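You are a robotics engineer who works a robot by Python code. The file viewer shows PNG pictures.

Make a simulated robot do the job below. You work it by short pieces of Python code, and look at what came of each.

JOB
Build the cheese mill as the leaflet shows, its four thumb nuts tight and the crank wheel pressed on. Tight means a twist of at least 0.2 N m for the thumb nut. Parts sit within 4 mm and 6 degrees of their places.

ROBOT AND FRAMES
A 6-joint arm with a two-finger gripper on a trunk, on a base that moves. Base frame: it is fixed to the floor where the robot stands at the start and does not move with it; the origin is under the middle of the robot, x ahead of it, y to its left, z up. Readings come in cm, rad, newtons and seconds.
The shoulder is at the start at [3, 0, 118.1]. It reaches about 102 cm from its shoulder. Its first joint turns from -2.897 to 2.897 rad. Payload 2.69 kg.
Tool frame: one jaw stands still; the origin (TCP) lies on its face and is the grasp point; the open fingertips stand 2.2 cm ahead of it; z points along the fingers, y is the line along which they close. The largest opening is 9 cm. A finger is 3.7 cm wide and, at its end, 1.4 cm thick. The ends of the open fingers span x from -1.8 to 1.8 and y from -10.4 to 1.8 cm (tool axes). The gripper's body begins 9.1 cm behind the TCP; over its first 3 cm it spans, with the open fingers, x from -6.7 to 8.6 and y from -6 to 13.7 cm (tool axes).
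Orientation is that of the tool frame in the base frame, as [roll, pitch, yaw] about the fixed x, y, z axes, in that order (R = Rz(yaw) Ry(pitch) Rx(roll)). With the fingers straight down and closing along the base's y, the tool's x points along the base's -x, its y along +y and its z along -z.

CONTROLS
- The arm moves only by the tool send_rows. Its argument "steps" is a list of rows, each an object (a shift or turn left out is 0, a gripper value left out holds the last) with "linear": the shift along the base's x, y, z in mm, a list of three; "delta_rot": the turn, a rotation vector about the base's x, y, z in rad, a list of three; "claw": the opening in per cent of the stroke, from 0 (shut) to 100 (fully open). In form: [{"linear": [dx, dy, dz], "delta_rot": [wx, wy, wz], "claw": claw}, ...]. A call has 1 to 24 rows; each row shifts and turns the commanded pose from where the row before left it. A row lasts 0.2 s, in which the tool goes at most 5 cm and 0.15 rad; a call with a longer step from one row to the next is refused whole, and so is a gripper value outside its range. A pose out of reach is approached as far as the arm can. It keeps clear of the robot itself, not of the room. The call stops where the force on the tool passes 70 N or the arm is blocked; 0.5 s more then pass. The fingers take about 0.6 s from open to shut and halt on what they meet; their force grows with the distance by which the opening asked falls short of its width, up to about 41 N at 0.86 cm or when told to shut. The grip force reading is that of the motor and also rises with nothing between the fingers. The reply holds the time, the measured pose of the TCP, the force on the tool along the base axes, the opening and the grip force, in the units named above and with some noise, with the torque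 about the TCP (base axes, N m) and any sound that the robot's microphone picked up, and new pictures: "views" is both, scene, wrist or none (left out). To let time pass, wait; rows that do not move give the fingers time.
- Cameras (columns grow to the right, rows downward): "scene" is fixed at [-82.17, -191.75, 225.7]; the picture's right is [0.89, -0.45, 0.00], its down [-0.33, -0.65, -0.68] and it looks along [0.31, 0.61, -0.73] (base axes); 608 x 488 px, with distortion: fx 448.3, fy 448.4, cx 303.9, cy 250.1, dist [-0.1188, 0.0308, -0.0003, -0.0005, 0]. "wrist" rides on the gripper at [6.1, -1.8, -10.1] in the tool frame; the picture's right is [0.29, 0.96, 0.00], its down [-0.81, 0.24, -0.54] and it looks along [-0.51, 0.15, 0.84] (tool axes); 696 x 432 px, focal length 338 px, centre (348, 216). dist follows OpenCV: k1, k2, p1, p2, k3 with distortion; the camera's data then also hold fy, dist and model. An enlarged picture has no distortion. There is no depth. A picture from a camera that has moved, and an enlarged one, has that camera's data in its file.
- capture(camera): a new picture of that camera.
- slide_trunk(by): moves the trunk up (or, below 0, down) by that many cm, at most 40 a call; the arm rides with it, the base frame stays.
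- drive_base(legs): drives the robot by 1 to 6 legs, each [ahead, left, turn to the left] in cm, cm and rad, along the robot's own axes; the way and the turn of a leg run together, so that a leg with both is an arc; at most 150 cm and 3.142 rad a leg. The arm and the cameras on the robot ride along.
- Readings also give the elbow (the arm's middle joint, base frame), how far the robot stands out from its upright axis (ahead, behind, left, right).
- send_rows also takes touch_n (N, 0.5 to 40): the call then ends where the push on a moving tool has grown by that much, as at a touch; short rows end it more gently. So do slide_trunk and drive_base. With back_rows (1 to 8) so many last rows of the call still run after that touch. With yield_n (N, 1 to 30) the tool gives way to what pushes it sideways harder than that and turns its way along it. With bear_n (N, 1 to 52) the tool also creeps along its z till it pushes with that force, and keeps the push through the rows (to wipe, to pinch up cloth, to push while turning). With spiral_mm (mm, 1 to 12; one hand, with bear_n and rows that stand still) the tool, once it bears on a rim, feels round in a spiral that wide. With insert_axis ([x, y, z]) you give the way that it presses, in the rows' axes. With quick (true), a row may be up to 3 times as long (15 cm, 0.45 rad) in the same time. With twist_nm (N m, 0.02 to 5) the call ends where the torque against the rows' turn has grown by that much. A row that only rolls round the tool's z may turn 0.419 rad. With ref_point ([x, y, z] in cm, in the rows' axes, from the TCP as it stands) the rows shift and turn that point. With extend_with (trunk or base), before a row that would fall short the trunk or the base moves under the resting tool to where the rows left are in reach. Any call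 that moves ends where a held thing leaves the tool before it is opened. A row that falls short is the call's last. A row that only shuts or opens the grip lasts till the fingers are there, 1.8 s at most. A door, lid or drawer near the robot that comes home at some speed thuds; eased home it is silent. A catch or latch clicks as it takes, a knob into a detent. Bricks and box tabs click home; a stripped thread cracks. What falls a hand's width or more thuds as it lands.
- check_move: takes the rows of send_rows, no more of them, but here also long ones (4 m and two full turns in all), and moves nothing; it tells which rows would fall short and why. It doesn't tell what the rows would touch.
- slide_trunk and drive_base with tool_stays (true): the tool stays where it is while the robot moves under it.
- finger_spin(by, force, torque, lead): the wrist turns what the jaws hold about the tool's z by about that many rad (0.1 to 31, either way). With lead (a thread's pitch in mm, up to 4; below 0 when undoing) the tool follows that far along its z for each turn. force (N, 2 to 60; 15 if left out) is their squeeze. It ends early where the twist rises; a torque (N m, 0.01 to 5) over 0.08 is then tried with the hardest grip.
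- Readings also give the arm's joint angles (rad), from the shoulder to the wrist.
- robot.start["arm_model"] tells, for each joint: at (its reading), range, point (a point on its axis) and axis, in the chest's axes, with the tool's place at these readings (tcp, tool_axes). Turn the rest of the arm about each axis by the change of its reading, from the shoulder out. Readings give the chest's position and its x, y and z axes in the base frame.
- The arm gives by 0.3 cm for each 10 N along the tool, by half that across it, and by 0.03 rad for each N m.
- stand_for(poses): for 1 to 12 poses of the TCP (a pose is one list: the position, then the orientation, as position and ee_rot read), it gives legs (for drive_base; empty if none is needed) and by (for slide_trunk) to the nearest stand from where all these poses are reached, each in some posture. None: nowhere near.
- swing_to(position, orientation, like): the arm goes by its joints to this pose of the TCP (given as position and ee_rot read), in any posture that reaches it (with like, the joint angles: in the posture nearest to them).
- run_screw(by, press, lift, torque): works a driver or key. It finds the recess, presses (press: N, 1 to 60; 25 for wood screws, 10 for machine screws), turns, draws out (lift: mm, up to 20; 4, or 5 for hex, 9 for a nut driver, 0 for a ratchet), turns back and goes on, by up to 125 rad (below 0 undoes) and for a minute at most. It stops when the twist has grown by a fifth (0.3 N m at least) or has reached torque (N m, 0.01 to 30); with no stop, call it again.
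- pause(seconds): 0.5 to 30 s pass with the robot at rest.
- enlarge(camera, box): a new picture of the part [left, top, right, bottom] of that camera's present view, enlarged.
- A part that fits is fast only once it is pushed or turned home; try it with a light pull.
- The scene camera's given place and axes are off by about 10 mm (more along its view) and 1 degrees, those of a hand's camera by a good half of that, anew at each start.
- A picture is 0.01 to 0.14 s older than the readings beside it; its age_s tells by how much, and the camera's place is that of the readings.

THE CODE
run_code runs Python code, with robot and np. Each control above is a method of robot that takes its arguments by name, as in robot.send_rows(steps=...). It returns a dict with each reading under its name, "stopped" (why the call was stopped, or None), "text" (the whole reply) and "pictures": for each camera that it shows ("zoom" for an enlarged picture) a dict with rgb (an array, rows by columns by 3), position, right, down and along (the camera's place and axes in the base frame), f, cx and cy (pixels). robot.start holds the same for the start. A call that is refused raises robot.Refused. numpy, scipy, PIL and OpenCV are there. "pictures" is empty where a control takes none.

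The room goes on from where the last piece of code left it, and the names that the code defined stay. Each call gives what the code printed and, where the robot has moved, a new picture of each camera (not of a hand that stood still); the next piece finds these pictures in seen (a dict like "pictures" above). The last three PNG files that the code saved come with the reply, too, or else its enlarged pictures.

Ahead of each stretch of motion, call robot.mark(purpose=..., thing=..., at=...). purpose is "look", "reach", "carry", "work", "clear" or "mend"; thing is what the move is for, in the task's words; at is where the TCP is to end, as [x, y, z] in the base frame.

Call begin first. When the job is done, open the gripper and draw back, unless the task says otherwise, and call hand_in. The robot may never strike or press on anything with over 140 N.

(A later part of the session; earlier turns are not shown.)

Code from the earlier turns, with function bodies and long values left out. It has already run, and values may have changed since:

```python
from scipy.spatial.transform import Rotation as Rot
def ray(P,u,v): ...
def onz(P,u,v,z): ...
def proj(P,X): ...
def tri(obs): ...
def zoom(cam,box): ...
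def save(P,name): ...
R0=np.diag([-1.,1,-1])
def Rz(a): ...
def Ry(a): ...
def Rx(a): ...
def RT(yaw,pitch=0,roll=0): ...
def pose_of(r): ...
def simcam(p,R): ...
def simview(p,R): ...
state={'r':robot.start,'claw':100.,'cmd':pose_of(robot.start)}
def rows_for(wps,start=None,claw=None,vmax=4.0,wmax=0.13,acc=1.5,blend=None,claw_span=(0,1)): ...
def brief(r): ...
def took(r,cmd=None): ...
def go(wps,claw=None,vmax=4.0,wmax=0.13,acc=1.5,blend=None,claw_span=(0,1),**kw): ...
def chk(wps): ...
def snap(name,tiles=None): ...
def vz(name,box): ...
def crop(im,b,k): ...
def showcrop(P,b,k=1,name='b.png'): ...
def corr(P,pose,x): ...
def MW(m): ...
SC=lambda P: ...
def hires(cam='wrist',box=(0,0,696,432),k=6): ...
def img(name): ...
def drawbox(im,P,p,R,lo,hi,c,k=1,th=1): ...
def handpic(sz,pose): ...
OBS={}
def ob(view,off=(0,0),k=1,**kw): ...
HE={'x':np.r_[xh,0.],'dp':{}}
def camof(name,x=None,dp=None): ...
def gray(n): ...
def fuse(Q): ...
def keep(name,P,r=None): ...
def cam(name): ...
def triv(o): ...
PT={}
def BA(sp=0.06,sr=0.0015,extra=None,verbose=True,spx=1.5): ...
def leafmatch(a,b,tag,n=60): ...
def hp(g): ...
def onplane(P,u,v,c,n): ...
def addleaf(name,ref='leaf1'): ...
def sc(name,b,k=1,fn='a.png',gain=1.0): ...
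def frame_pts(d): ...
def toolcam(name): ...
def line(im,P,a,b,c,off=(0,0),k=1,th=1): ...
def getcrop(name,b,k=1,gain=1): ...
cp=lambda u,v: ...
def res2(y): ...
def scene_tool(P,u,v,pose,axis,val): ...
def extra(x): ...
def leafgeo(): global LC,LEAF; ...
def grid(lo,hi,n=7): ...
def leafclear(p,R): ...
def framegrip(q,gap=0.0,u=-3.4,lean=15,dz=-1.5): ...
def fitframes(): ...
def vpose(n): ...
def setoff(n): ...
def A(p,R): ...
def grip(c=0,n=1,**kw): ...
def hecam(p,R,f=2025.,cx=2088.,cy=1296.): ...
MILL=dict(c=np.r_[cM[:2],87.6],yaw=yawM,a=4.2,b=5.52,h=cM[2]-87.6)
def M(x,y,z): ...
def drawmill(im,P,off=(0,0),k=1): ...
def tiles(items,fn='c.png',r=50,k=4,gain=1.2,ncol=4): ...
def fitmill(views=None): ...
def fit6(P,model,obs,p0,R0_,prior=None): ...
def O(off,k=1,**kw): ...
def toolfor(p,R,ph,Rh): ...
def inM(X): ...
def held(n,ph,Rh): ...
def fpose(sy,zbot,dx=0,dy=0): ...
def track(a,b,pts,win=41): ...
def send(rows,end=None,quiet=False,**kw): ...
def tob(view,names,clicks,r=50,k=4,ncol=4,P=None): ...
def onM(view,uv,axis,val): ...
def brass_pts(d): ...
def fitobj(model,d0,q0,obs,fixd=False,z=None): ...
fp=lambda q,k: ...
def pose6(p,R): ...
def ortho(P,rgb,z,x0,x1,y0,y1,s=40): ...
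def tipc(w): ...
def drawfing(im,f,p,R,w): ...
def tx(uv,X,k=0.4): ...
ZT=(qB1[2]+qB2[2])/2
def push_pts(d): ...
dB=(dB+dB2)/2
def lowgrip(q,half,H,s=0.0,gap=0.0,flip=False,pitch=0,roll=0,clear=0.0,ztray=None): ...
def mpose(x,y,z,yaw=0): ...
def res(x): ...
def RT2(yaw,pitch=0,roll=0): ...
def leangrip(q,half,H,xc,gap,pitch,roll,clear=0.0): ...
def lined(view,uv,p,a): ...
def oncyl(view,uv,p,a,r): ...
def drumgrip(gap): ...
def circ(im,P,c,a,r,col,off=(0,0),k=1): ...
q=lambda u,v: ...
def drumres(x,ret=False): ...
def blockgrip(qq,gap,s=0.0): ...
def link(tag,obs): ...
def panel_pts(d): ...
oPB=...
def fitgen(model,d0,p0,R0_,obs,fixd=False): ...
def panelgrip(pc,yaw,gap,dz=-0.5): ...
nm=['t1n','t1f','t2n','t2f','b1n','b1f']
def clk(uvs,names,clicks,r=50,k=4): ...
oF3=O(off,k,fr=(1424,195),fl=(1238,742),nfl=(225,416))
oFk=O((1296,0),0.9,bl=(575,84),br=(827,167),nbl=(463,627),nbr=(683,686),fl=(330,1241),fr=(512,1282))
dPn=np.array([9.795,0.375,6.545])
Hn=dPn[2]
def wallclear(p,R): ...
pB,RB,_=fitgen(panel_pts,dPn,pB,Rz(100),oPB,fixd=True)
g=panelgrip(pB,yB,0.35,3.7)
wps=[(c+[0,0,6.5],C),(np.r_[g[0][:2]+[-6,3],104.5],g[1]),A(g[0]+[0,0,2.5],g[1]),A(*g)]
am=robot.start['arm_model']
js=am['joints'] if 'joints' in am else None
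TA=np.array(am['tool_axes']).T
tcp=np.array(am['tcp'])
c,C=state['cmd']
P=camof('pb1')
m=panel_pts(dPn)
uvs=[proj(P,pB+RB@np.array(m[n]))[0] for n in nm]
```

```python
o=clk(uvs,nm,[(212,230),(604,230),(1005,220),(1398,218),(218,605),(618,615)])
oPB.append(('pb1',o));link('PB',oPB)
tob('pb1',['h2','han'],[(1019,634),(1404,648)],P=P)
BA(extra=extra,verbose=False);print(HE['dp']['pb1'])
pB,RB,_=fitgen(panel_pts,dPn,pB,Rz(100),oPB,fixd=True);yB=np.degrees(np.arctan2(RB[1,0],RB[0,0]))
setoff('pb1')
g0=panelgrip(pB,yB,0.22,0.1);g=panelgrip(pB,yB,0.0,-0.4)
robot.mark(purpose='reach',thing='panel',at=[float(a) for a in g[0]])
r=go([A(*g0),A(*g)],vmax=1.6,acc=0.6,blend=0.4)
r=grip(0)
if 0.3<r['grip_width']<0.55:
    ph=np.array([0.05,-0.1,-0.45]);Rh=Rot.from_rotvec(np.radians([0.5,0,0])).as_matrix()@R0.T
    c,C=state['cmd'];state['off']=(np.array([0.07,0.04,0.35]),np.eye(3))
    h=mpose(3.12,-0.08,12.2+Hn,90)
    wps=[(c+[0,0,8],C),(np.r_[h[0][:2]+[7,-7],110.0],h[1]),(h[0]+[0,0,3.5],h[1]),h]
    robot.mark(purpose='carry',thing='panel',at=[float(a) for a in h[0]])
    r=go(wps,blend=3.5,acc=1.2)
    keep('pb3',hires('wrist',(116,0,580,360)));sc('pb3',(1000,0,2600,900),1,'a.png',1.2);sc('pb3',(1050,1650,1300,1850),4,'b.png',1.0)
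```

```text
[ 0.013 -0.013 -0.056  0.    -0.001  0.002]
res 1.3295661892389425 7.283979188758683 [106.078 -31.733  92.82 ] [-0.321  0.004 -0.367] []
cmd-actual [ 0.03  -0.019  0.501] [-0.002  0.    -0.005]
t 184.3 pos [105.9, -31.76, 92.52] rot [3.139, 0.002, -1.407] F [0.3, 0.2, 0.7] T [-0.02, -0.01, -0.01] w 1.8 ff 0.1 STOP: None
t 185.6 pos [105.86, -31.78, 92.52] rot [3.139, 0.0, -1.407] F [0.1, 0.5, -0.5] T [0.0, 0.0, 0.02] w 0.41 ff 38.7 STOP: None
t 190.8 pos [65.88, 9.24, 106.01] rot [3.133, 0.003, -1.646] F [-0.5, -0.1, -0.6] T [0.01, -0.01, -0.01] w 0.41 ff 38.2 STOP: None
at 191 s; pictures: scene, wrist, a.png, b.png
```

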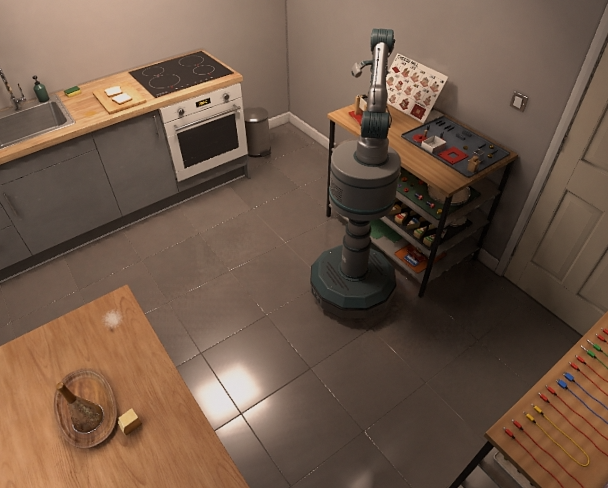

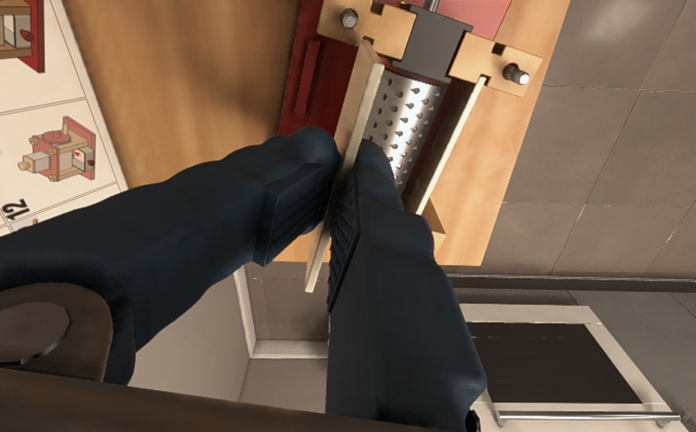

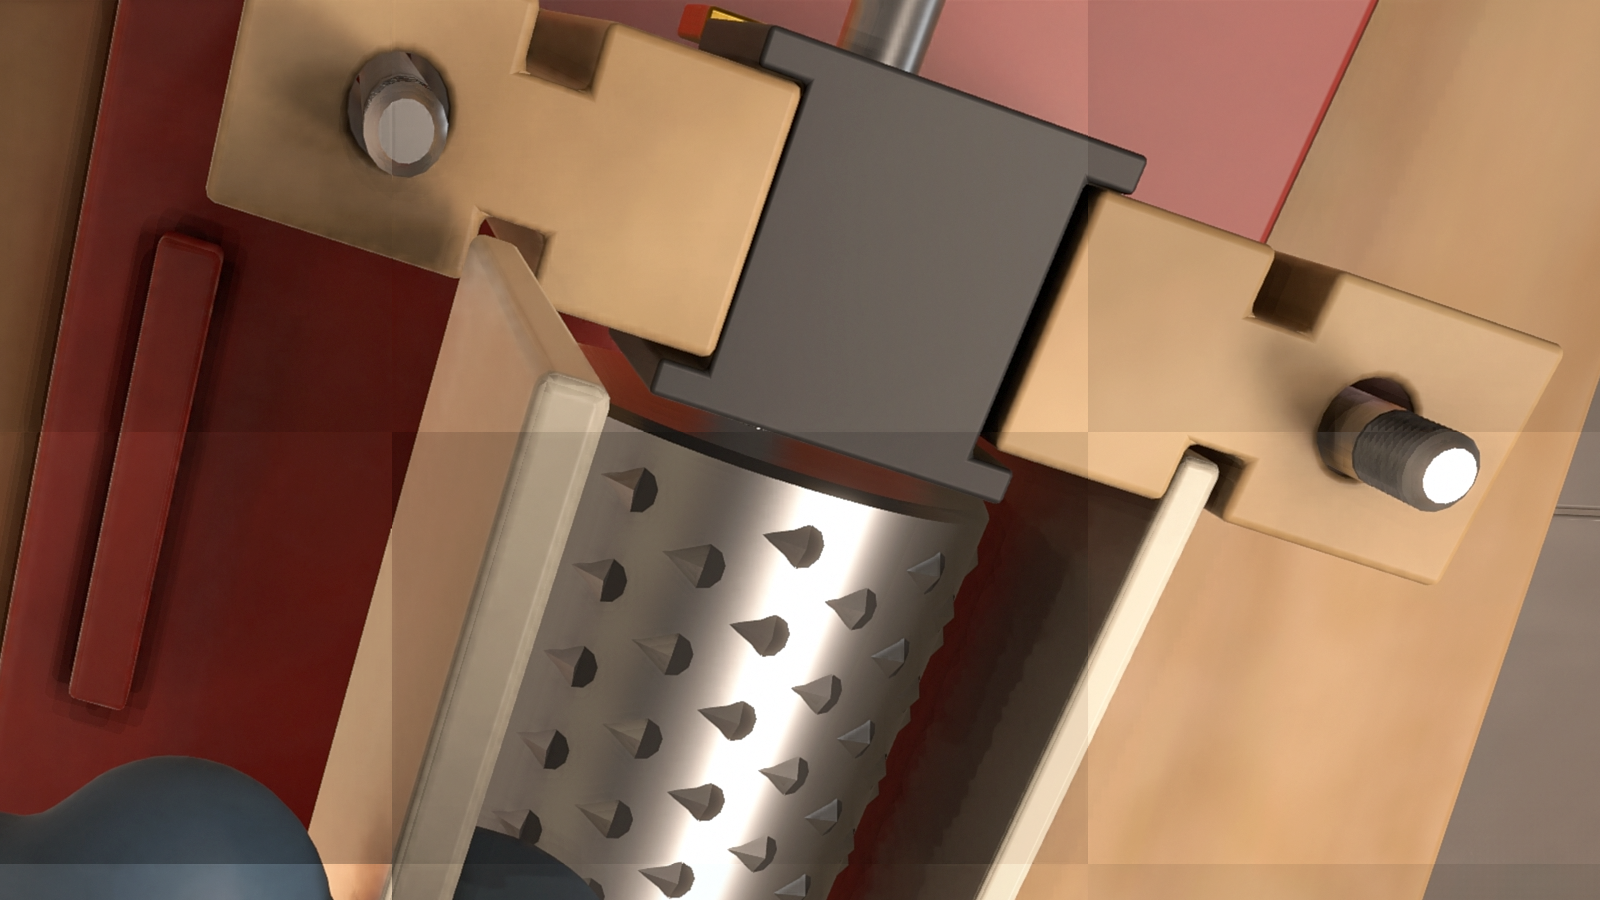

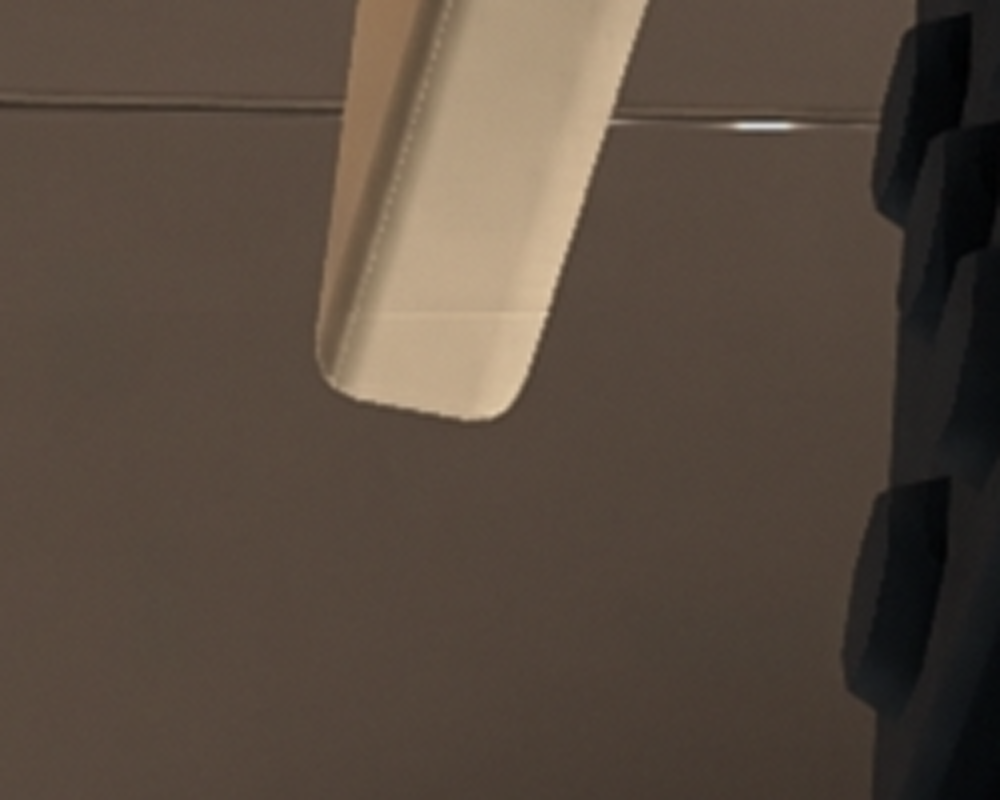

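```python
off=(1000,0);k=1
ob('pb3',off,k,tFR=(1449,476),tBR=(407,130))
oF4=O(off,k,fr=(1565,348),fl=(1437,585),nfl=(995,446),nbl=(711,359),nbr=(804,86),nfr=(1100,191),bl=(203,200))
link('RF',[('pa3',oF3),('k1b',oFk),('pb3',oF4)])
BA(extra=extra,verbose=False);print(HE['dp']['pb3'])
for n,uv in oF4.items(): print(n,onM('pb3',uv,2,11.42),PT.get('RF'+n) is not None and inM(PT['RF'+n]))
for uv in [(484,216),(546,234),(459,279),(1190,440),(1250,460)]: print(onM('pb3',np.array(off)+np.array(uv),2,11.42))
oh=O(off,k,t1n=(612,388),t1f=(544,369),b1n=(518,247),b1f=(473,233));oh.update(O((1050,1650),4,t2n=(517,428),t2f=(313,389)))
ph2,Rh2=fit6(toolcam('pb3'),panel_pts(dPn),oh,ph,Rh)
print(ph2,Rot.from_matrix(Rh2@R0).as_rotvec(degrees=True))
p_,R_=held('pb3',ph2,Rh2);print(inM(p_),Rot.from_matrix(Rz(MILL['yaw']+90).T@R_).as_rotvec(degrees=True))
for n in ('b1n','b1f','b2n','b2f'): print(n,inM(p_+R_@panel_pts(dPn)[n]))
print('front panel top', onM('pb3',(2221,466),0,-3.27),onM('pb3',(2186,452),0,-2.9))
```

```text
[-0.043 -0.032  0.019 -0.001  0.001  0.   ]
fr [-5.444 -6.571 11.42 ] [-5.528 -6.576 11.293]
fl [-5.461 -4.612 11.42 ] [-5.573 -4.587 11.237]
nfl [-1.244 -4.6   11.42 ] [-1.295 -4.588 11.266]
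nbl [ 1.291 -4.576 11.42 ] [ 1.229 -4.569 11.149]
nbr [ 1.291 -6.571 11.42 ] [ 1.253 -6.582 11.194]
nfr [-1.23  -6.551 11.42 ] False
bl [ 5.543 -4.559 11.42 ] [ 5.525 -4.598 11.848]
[ 3.389 -5.056 11.42 ]
[ 2.878 -5.07  11.42 ]
[ 3.448 -4.575 11.42 ]
[-2.803 -5.09  11.42 ]
[-3.369 -5.086 11.42 ]
fit 0.9947696646826785 1.862933456254268
[ 0.042 -0.092 -0.388] [ 0.618 -0.094 -0.028]
[ 3.295 -0.094 18.598] [-0.075 -0.221 -0.002]
b1n [ 3.116 -4.966 12.034]
b1f [ 3.491 -4.966 12.035]
b2n [ 3.116  4.829 12.072]
b2f [ 3.491  4.829 12.073]
front panel top [-3.27  -4.957 11.163] [-2.9   -4.981 11.223]
at 191 s; pictures: none, as the robot has not moved
```

```python
ph,Rh=ph2,Rh2;setoff('pb3')
x,y,yw=3.17,-0.07,89.85
tp=mpose(x,y,6.2+Hn,yw)[0]
robot.mark(purpose='carry',thing='panel',at=[float(a) for a in tp])
r=go([mpose(x,y,11.8+Hn,yw),mpose(x,y,5.0+Hn,yw)],vmax=0.5,acc=0.2,blend=0.1,touch_n=3.5)
p,R=pose_of(r);print(inM(p+R@ph)-[0,0,Hn])
keep('pb4',hires('wrist',(232,0,464,288)));sc('pb4',(0,0,1392,1728),0.6)
```

```text
cmd-actual [-0.111  0.075  0.434] [-0.002 -0.001  0.001]
t 194.4 pos [65.59, 9.33, 99.95] rot [3.133, -0.001, -1.645] F [-0.2, -0.2, -0.4] T [0.04, -0.02, 0.0] w 0.41 ff 38.9 STOP: stopped in row 16: the force on the tool changed by as much as was asked; the commanded pose now lies on the row's line, as far along as the tool got
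[ 2.984 -0.026  6.072]
at 194 s; pictures: scene, wrist, a.png
```

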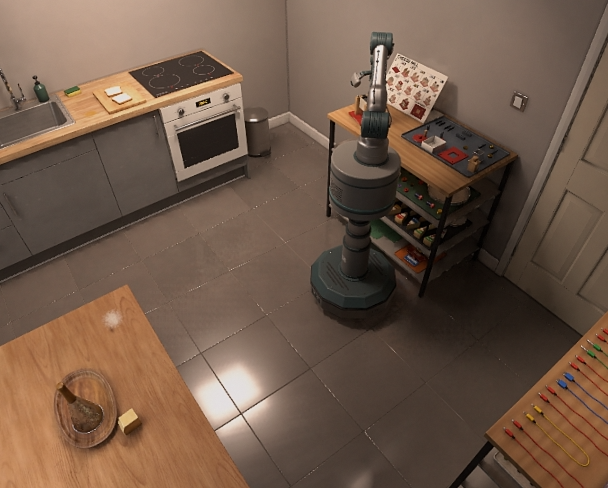

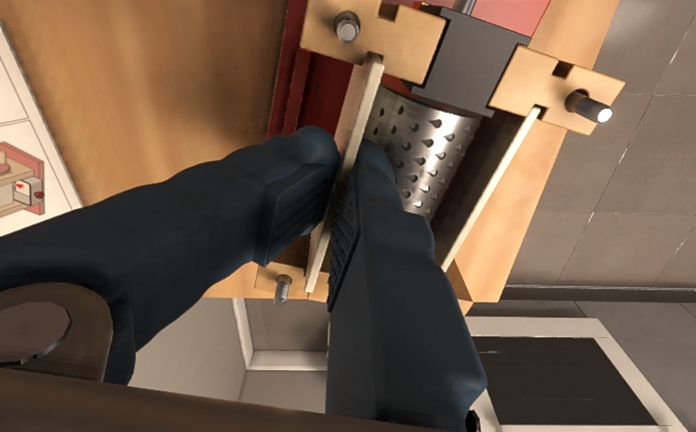

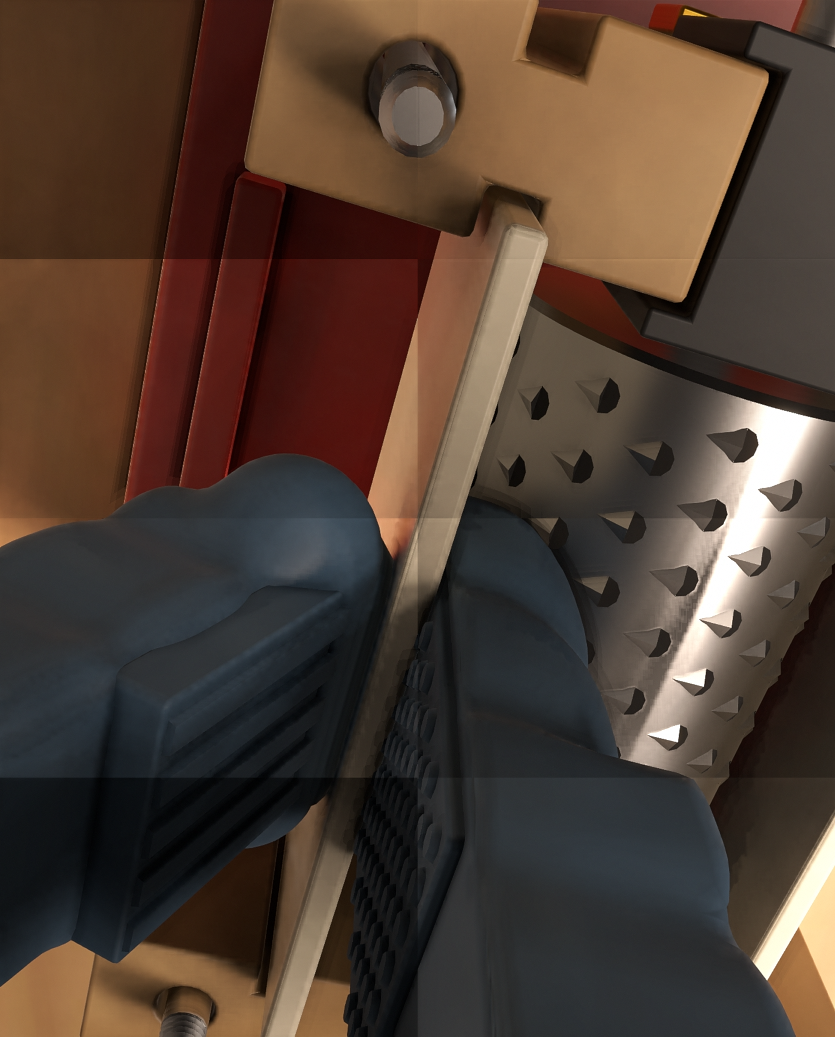

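```python
hc=np.mean([PT[n] for n in ('h1','h2','h3','h4')],0);d=PT['h1']+PT['h2']-PT['h3']-PT['h4'];yT=np.degrees(np.arctan2(d[1],d[0]));print(hc,yT,dB,ZT)
qT=np.r_[hc[:2],86.25,yT]
c,C=state['cmd'];state['off']=(np.array([0.08,0.08,0.3]),np.eye(3))
gT=lowgrip(qT,-2.15,0.75,gap=0.3,roll=4.3,clear=0.0);print(gT[0])
hv=(gT[0]+[0,0,4.5],gT[1])
wps=[(c+[0,0,6.5],C),(np.r_[hv[0][:2]+[-3,7],103.5],hv[1]),A(hv[0]+[0,0,3],hv[1]),A(*hv)]
chk(wps)
robot.mark(purpose='clear',thing='panel',at=[float(a) for a in c+[0,0,6]])
send([{'linear':[0,0,0.5],'claw':10.},{'linear':[float(a) for a in C[:,1]*2.0+[0,0,3.0]]}])
c,C=state['cmd'];wps[0]=(c+[0,0,6.8],C)
robot.mark(purpose='reach',thing='top plate',at=[float(a) for a in gT[0]])
r=go(wps,claw=47,claw_span=(0.3,0.8),blend=3.0)
keep('tp1',hires('wrist'));sc('tp1',(0,0,4176,2592),0.38,'a.png',1.2)
```

```text
[ 83.847 -45.336  87.015] 7.943573970737292 [3.164 2.659 1.553 2.359 2.141 0.95  0.462] 86.20724561983349
[ 84.118 -47.276  88.444]
every row is in reach
t 195.2 pos [65.48, 9.35, 100.4] rot [3.133, -0.001, -1.645] F [-0.1, -0.1, 0.8] T [-0.01, 0.03, -0.01] w 0.79 ff 0.0 STOP: None
t 200.7 pos [84.25, -47.37, 92.91] rot [3.064, 0.001, -3.002] F [0.2, 0.0, 0.8] T [0.01, -0.02, 0.0] w 4.2 ff 0.1 STOP: None
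at 201 s; pictures: scene, wrist, a.png
```

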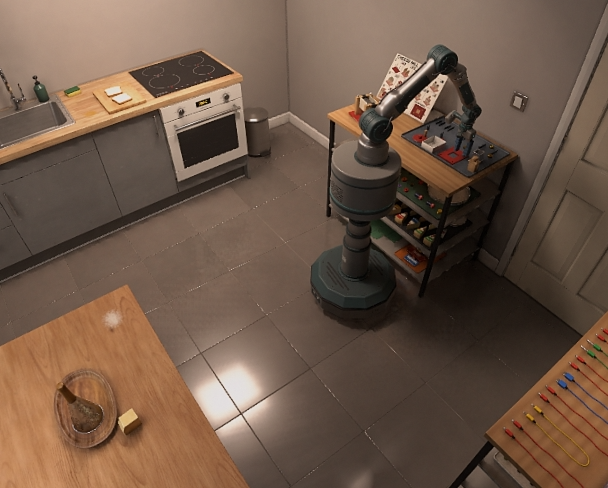

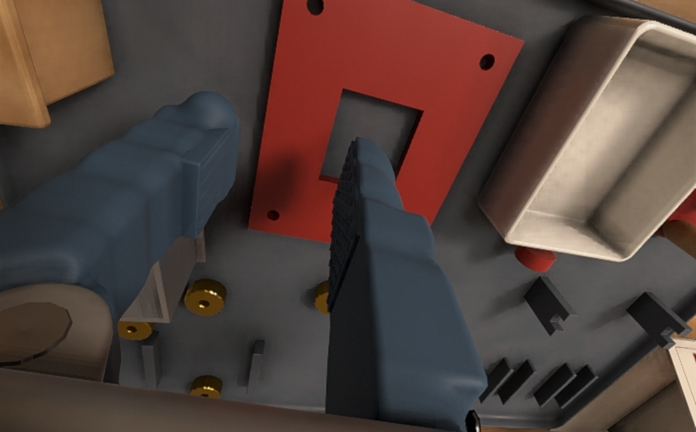

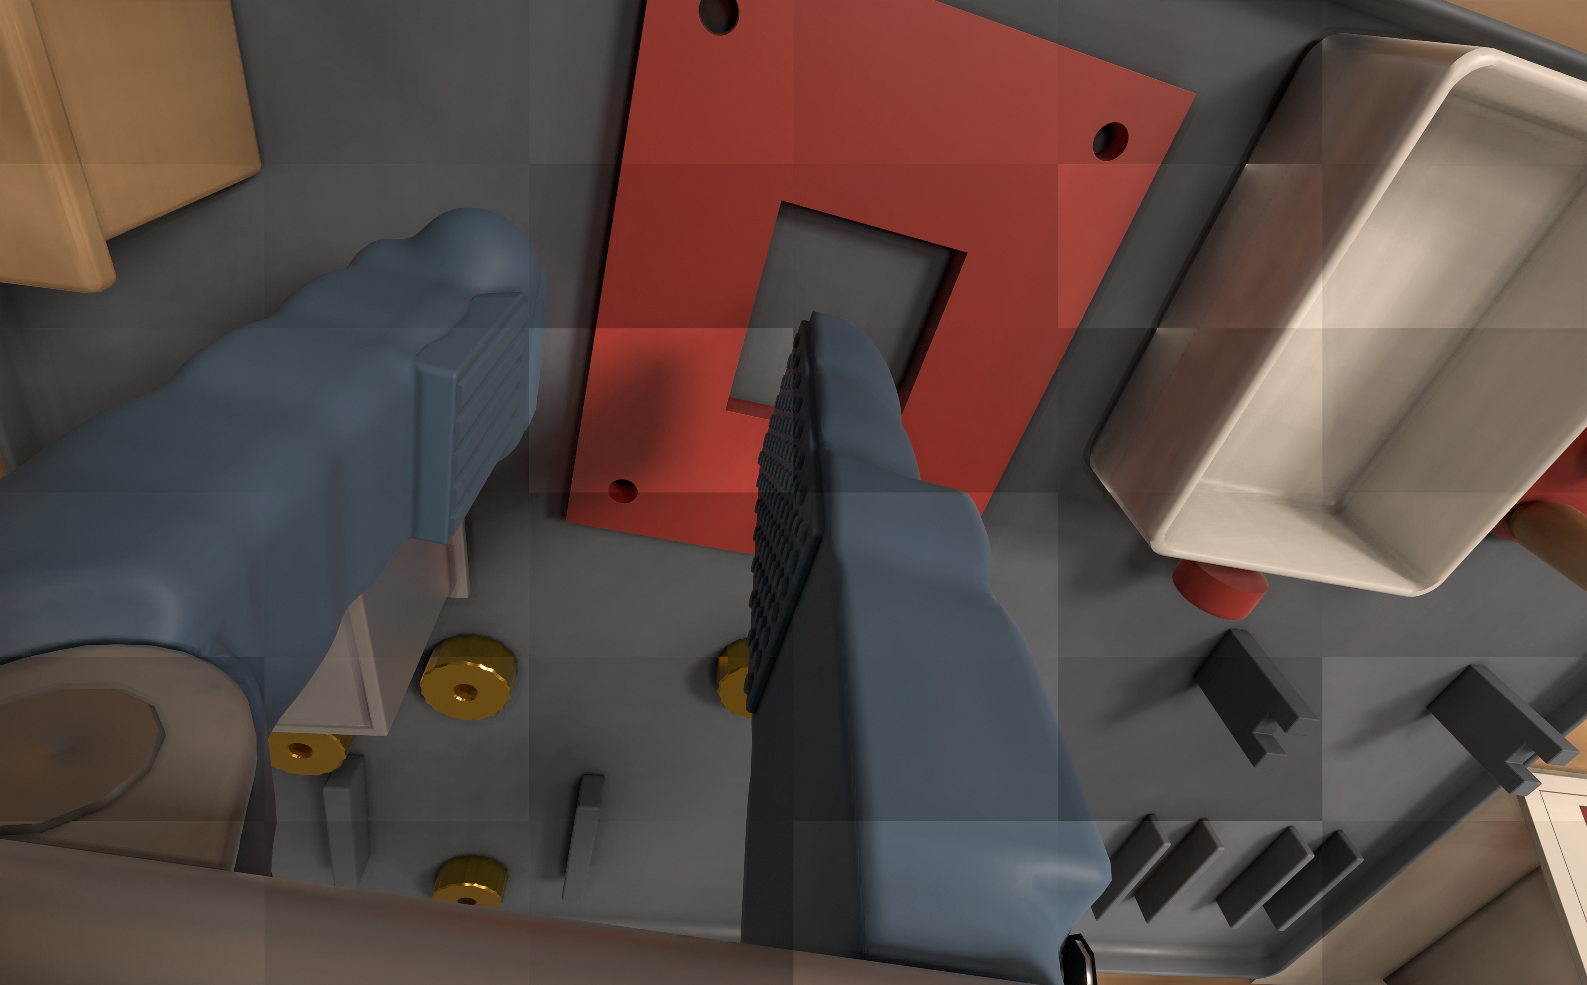

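```python
def plate_pts(d):
    L,W,wl,ww,T=d;o={}
    for i,(sx,sy) in enumerate(((1,-1),(1,1),(-1,-1),(-1,1))):
        o['h%d'%(i+1)]=(sx*5.5,sy*4.2,T);o['w%d'%(i+1)]=(sx*wl/2,sy*ww/2,T);o['c%d'%(i+1)]=(sx*L/2,sy*W/2,T)
        o['h%db'%(i+1)]=(sx*5.5,sy*4.2,0);o['w%db'%(i+1)]=(sx*wl/2,sy*ww/2,0);o['c%db'%(i+1)]=(sx*L/2,sy*W/2,0)
    return o
dT=[13.6,11,5.2,4.3,0.76];m=plate_pts(dT)
nm=['h1','h3','h4','w1','w3','w4','c1','c4'];P=camof('tp1')
uvs=[proj(P,qT[:3]+Rz(qT[3])@m[n])[0] for n in nm]
tiles([('tp1',u) for u in uvs],r=66,k=3,gain=1.5)
nm2=[('pa1','c2'),('pa1','c2b'),('pa1','w2'),('pb1','c2'),('pb1','c2b')]
uv2=[proj(camof(v),qT[:3]+Rz(qT[3])@m[n])[0] for v,n in nm2]
tiles([(v,u) for (v,n),u in zip(nm2,uv2)]+[('tp1',proj(P,PT[n])[0]) for n in ('n2','n3','n4')],'b.png',r=66,k=3,gain=1.5)
```

```text
at 201 s; pictures: c.png, b.png
```

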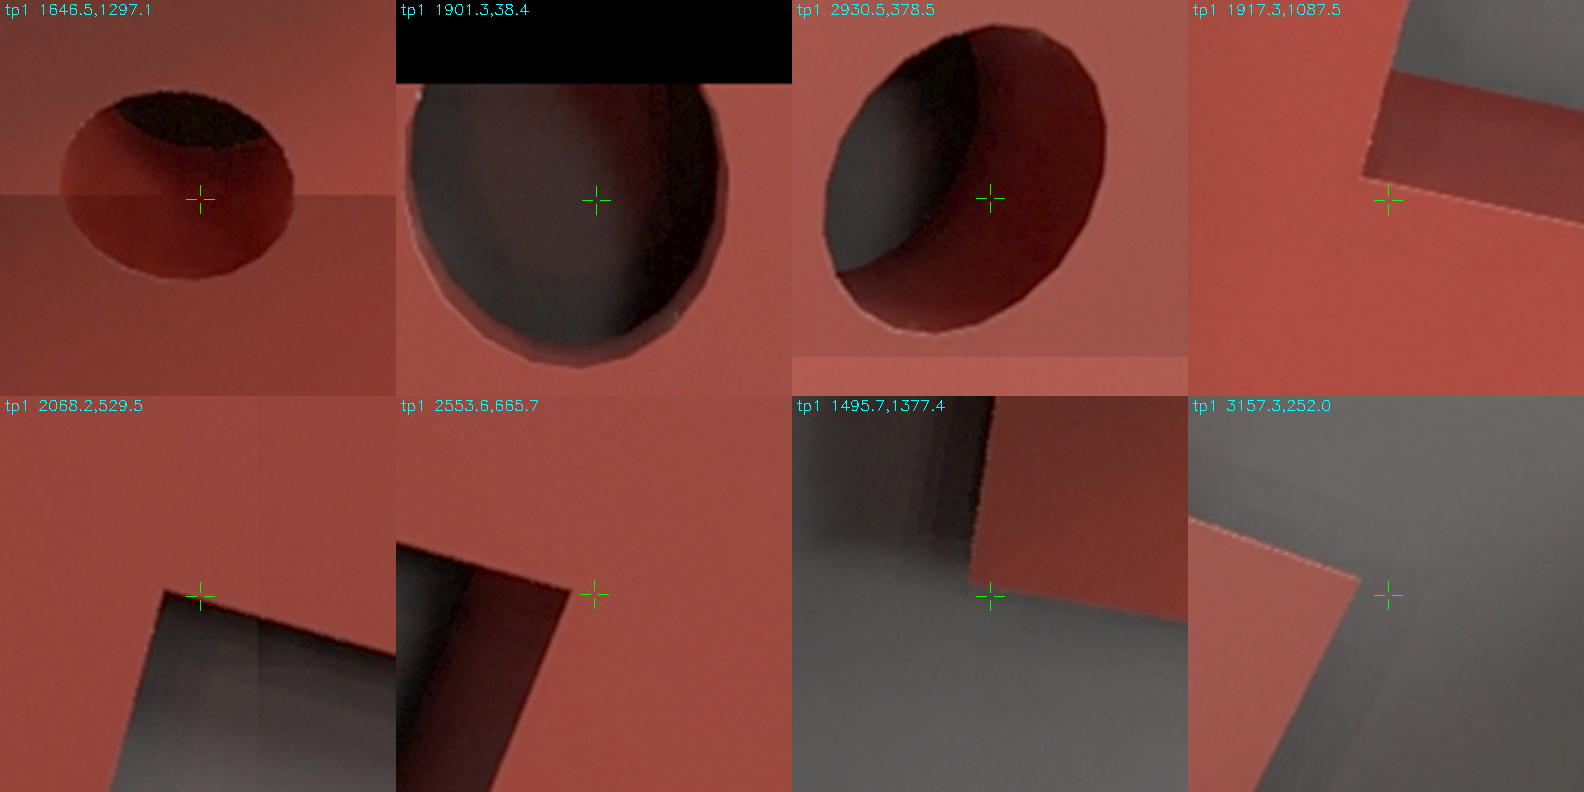

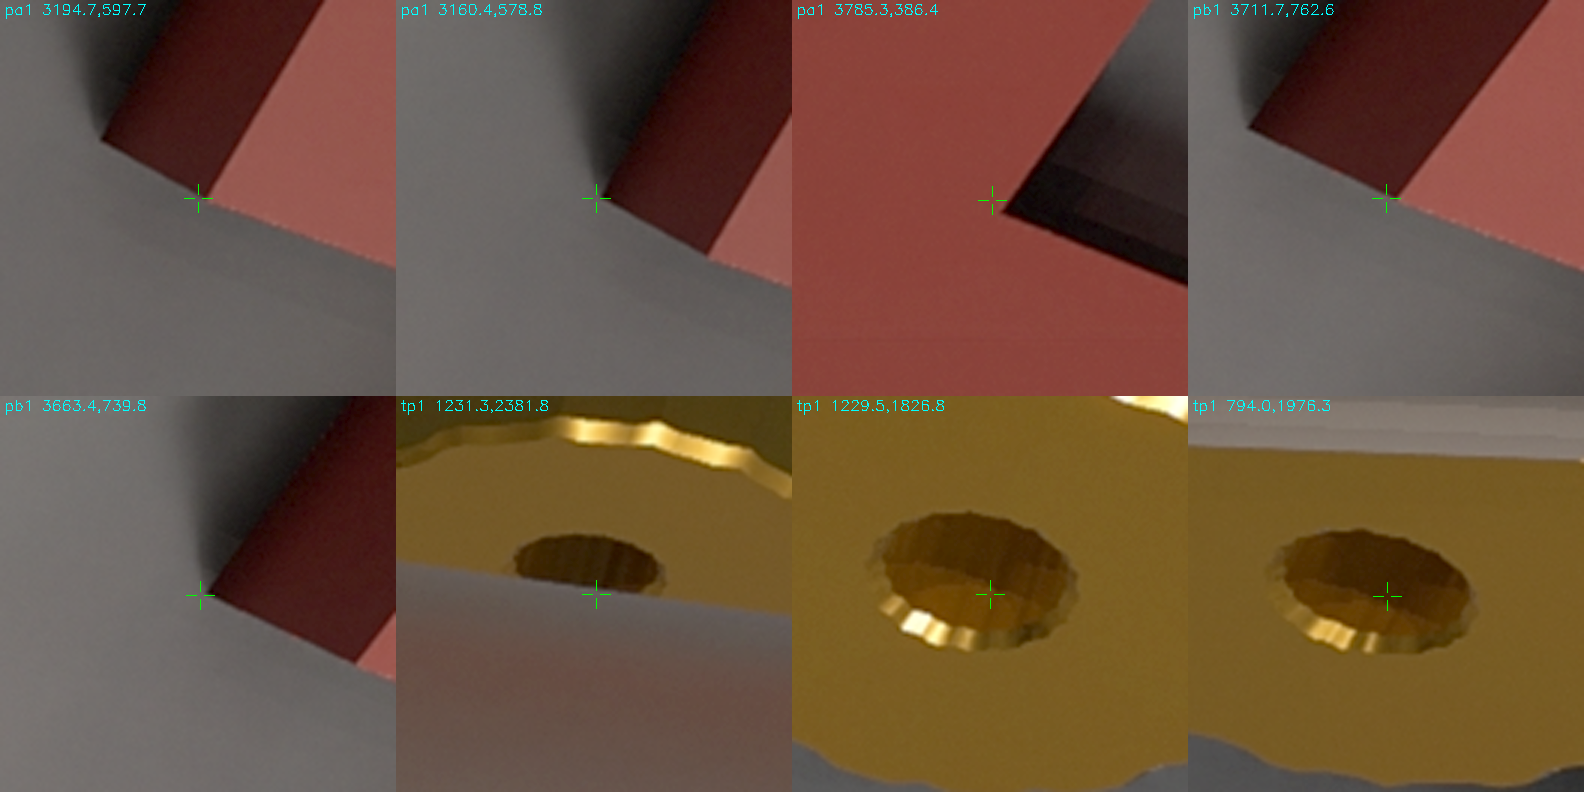

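```python
o=clk(uvs,nm,[(178,185),(567,183),(965,179),(1362,178),(164,590),(571,591),(969,583),(1361,579)],r=66,k=3)
o.update(clk([uvs[3]],['w1b'],[(1392,70)],r=66,k=3))
oa=clk(uv2[:3],['c2','c2b','w2'],[(204,201),(600,199),(1001,212)],r=66,k=3);oa['h2']=np.array(OBS['h2']['pa1'])
ob_=clk(uv2[3:],['c2','c2b'],[(1393,200),(206,596)],r=66,k=3);ob_['h2']=np.array(OBS['h2']['pb1'])
tob('tp1',['n2','n3','n4'],[(585,573),(972,582),(1373,591)],r=66,k=3,P=P)
for n in ('h1','h3','h4','w1'): OBS[n]['tp1']=tuple(o[n])
OBS['w2']['pa1']=tuple(oa['w2'])
link('TP',[('pa1',{k:oa[k] for k in ('c2','c2b')}),('pb1',{k:ob_[k] for k in ('c2','c2b')})])
BA(extra=extra,verbose=False);print(HE['dp']['tp1'])
oT=[('tp1',o),('pa1',oa),('pb1',ob_)]
qT,dT=fitobj(plate_pts,dT,qT,oT)
p6,R6,_=fitgen(plate_pts,dT,qT[:3],Rz(qT[3]),oT[:1],fixd=True)
setoff('tp1')
for n in ('n1','n2','n3','n4'): print(n,PT[n],list(OBS[n]))
```

```text
[ 0.007  0.068  0.017  0.    -0.    -0.001]
res 0.7780689135570207 10.248956642884318 [ 83.844 -45.344  86.264   7.937  13.578  10.997   5.135   4.326   0.763]
res 0.9571046814081721 8.901349982170817 [ 83.856 -45.325  86.247] [ 0.862 -0.662  0.011] []
cmd-actual [-0.045  0.109  0.442] [-0.004  0.002 -0.001]
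n1 [ 95.362 -42.652  87.432] ['tray1', 'wa', 'm1', 't3', 'm7', 'k2a', 'k1a']
n2 [109.81  -48.724  87.412] ['tray1', 'wa', 'tp1']
n3 [ 98.208 -51.002  87.432] ['tray1', 'wa', 't3', 'k2a', 'tp1']
n4 [102.435 -55.165  87.379] ['tray1', 'wa', 't3', 'tp1']
at 201 s; pictures: none, as the robot has not moved
```

```python
gT=lowgrip(qT,-dT[3]/2,dT[4],gap=0.2,roll=4.5,clear=0.0);print(gT[0])
robot.mark(purpose='reach',thing='top plate',at=[float(a) for a in gT[0]])
r=go([A(gT[0]+[0,0,1.0],gT[1])],vmax=1.6,acc=0.7,claw=44.5)
r=go([A(gT[0]+[0,0,-0.5],gT[1])],vmax=0.3,acc=0.2,touch_n=3.0)
r=grip(0)
keep('tp2',hires('wrist',(116,0,696,360)));sc('tp2',(0,0,3480,2160),0.45,'a.png',1.2)
```

```text
[ 84.13  -47.4    88.457]
t 202.2 pos [84.11, -47.39, 89.46] rot [3.062, 0.0, -3.002] F [0.1, -0.3, 0.7] T [-0.03, -0.03, -0.01] w 3.99 ff 0.0 STOP: None
t 203.9 pos [84.08, -47.3, 88.6] rot [3.062, 0.0, -3.002] F [-0.1, -1.1, 0.7] T [0.0, 0.01, 0.0] w 3.99 ff 0.0 STOP: stopped in row 6: the force on the tool changed by as much as was asked; the commanded pose now lies on the row's line, as far along as the tool got
t 204.6 pos [84.08, -47.3, 88.6] rot [3.059, 0.001, -3.003] F [-0.4, 0.1, 0.8] T [0.14, -0.14, -0.02] w 3.22 ff 41.2 STOP: None
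at 205 s; pictures: scene, wrist, a.png
```

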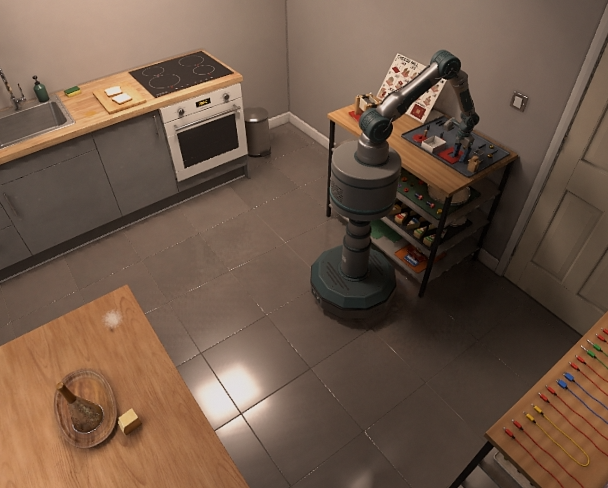

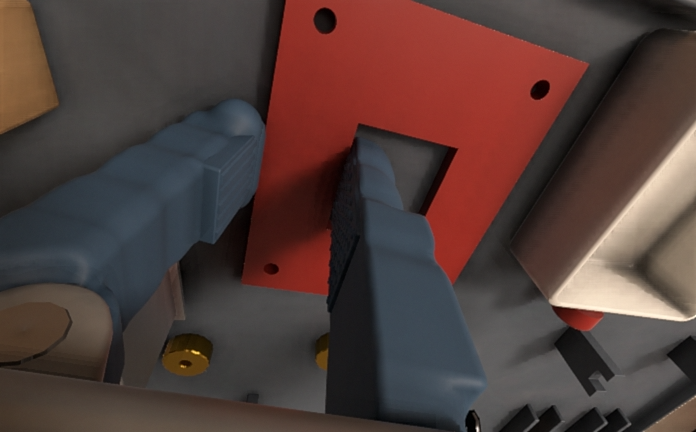

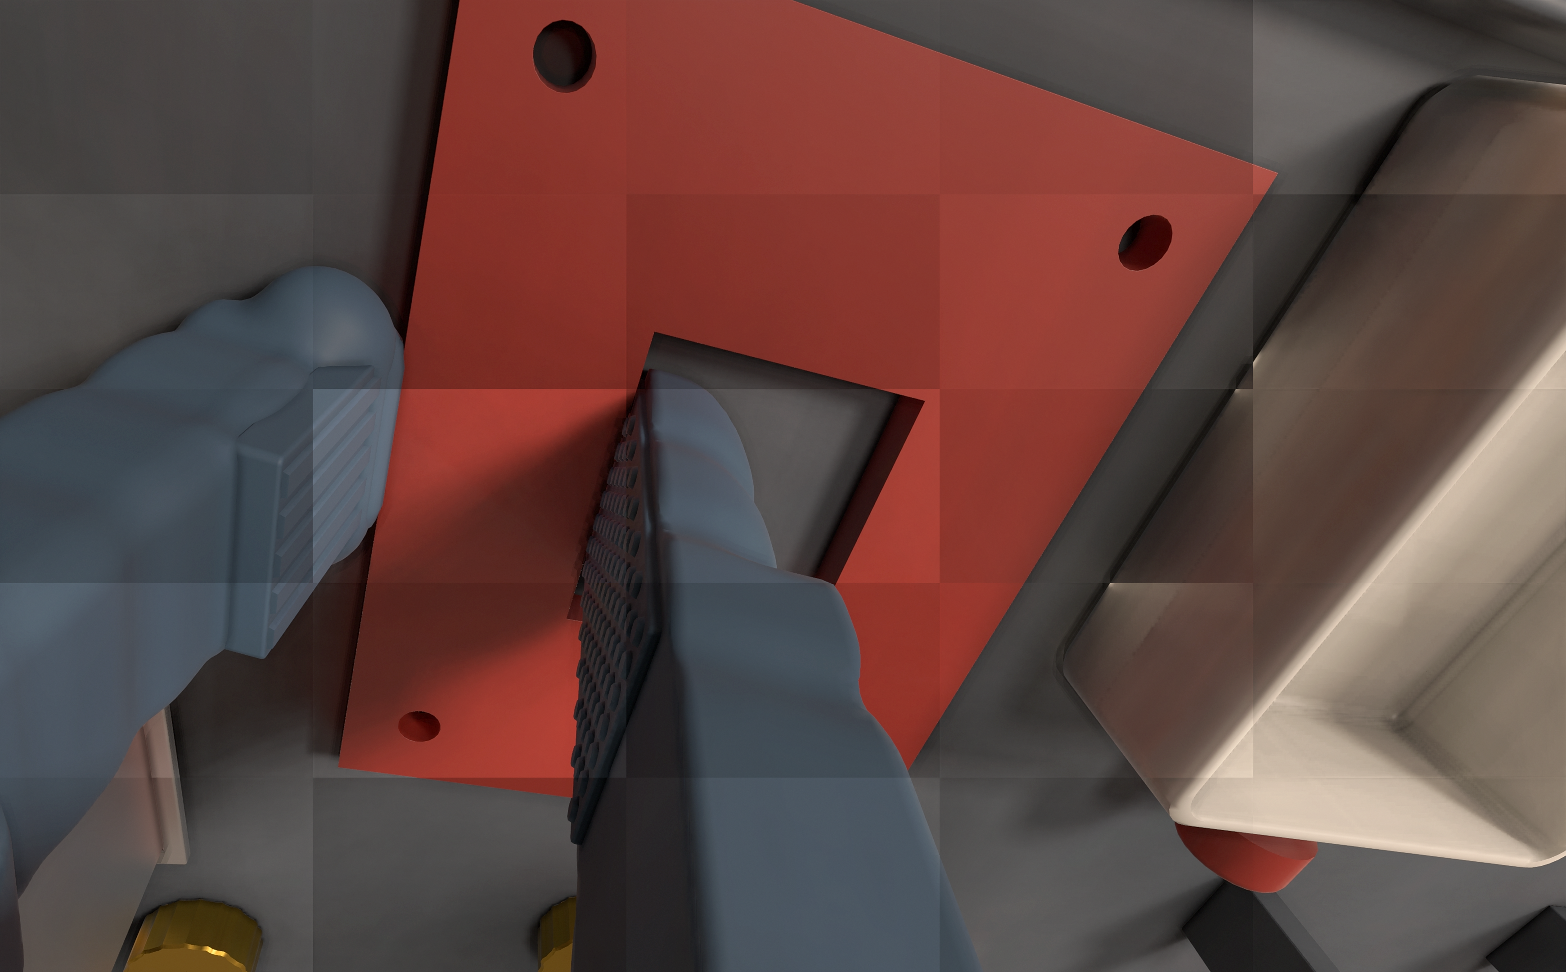

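```python
oh=O((0,0),0.45,h3=(564.5,56),h4=(1145,242.5),h1=(419.5,726),w3=(654,332),w4=(925,401),w1=(566,618),c1=(339,766),c4=(1278,173))
p,R=vpose('tp2');ph,Rh=fit6(toolcam('tp2'),plate_pts(dT),oh,R.T@(qT[:3]-p),R.T@Rz(qT[3]))
p_,R_=held('tp2',ph,Rh);print(ph,p_,Rot.from_matrix(Rz(qT[3]).T@R_).as_rotvec(degrees=True))
c,C=state['cmd']
robot.mark(purpose='carry',thing='top plate',at=[float(a) for a in M(2.1,0,13.6)])
r=go([(c+[0,0,3.0],C)],vmax=1.0,acc=0.35)
keep('tp3',hires('wrist',(116,0,696,360)));sc('tp3',(0,0,3480,2160),0.45,'a.png',1.2)
print(track('tp2','tp3',[oh[n]+[696,0] for n in ('w3','w4','c1','c4')]))
```

```text
fit 0.7718980584559043 1.809543390916815
[-0.05   2.166  2.448] [ 83.795 -45.01   86.234] [-0.149  0.024  0.056]
t 205.9 pos [84.01, -47.37, 91.58] rot [3.064, -0.002, -3.001] F [0.0, -0.7, -2.8] T [-0.02, -0.01, 0.01] w 3.19 ff 41.3 STOP: None
[[1.   0.   0.88]
 [0.   0.   0.94]
 [2.   0.   0.54]
 [0.   0.   0.86]]
at 206 s; pictures: scene, wrist, a.png
```

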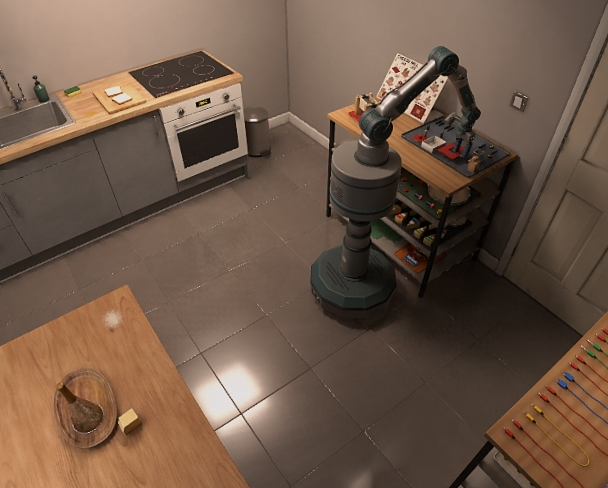

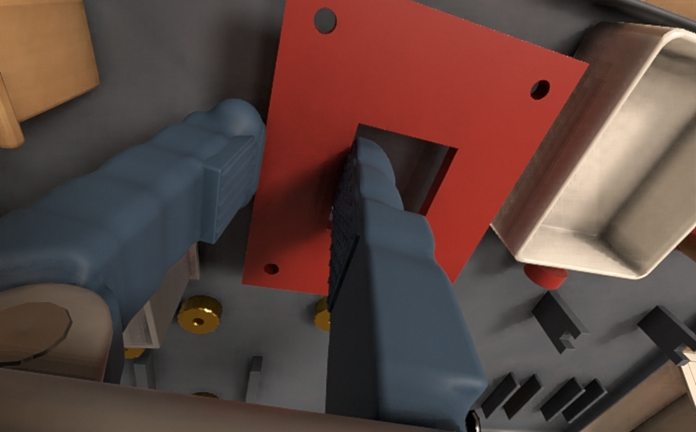

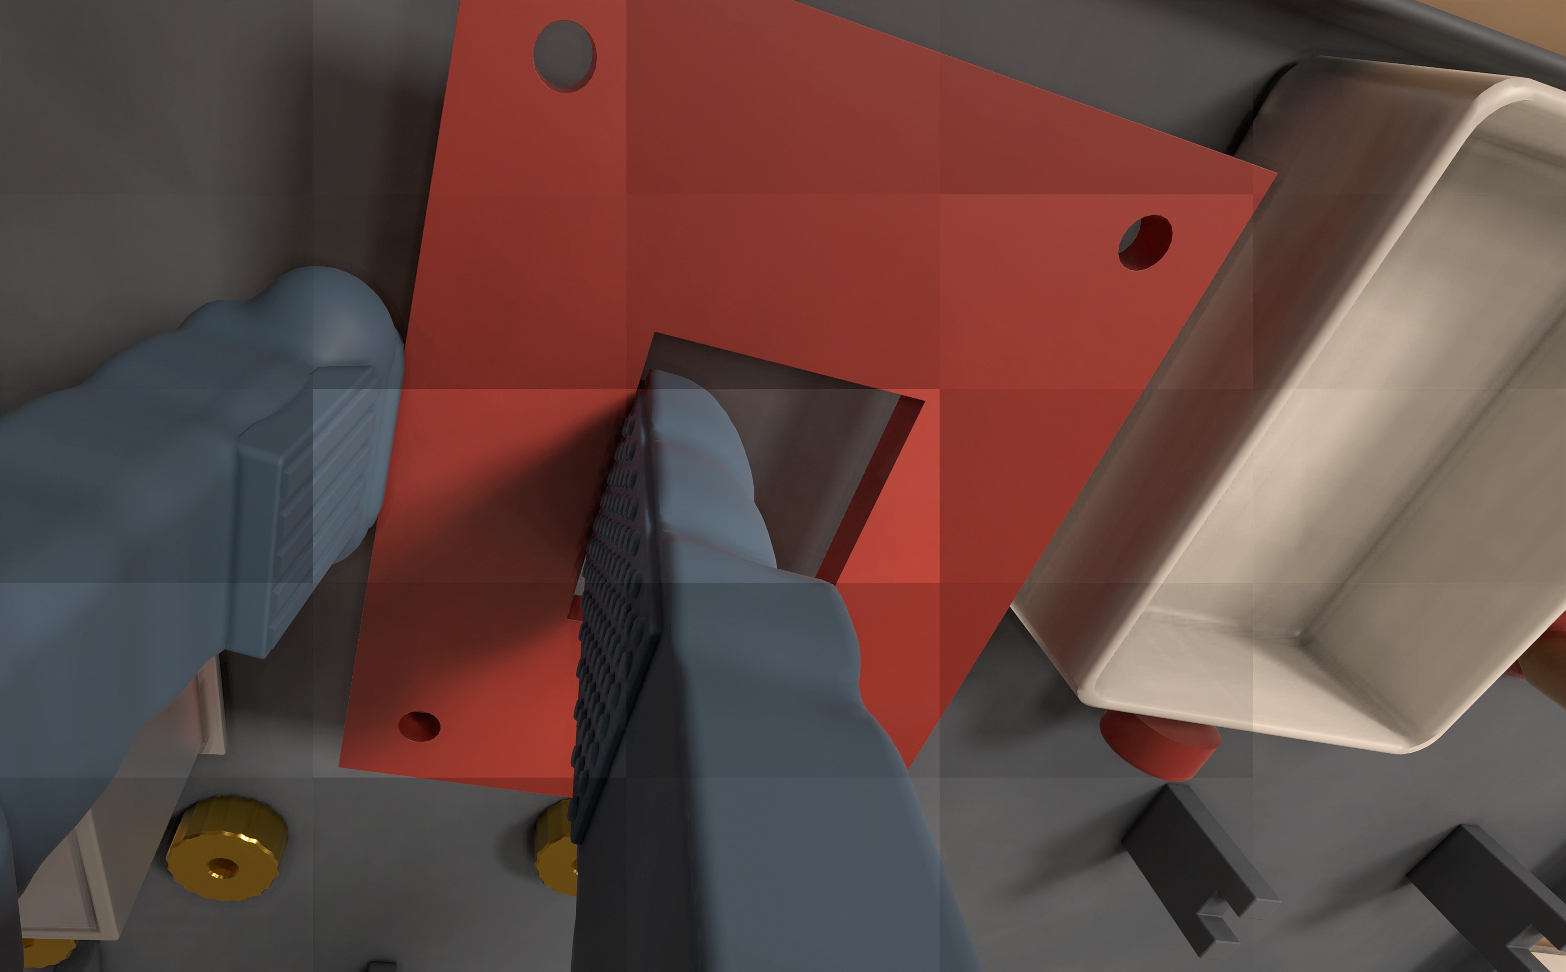

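```python
c,C=state['cmd'];state['off']=(np.array([0.0,0.07,0.4]),np.eye(3))
h=mpose(0,0,13.5,90)
wps=[(c+[0,0,6],C),(np.r_[h[0][:2]+[7,-16],106.8],h[1]),(h[0]+[0,0,3.0],h[1]),h]
chk(wps)
r=go(wps,blend=3.5,acc=0.9,vmax=3.6)
keep('tp4',hires('wrist'));sc('tp4',(696,0,4176,2160),0.45,'a.png',1.2)
print(track('tp2','tp4',[oh[n]+[696,0] for n in ('w3','w4','c1','c4')]))
```

```text
every row is in reach
t 212.0 pos [65.07, 9.36, 103.4] rot [3.055, 0.004, -1.641] F [0.9, -0.3, -2.3] T [-0.01, -0.04, -0.03] w 3.19 ff 40.7 STOP: None
[[ 1.    0.    0.85]
 [ 1.    0.    0.94]
 [ 1.    0.    0.45]
 [-1.    1.    0.85]]
at 212 s; pictures: scene, wrist, a.png
```

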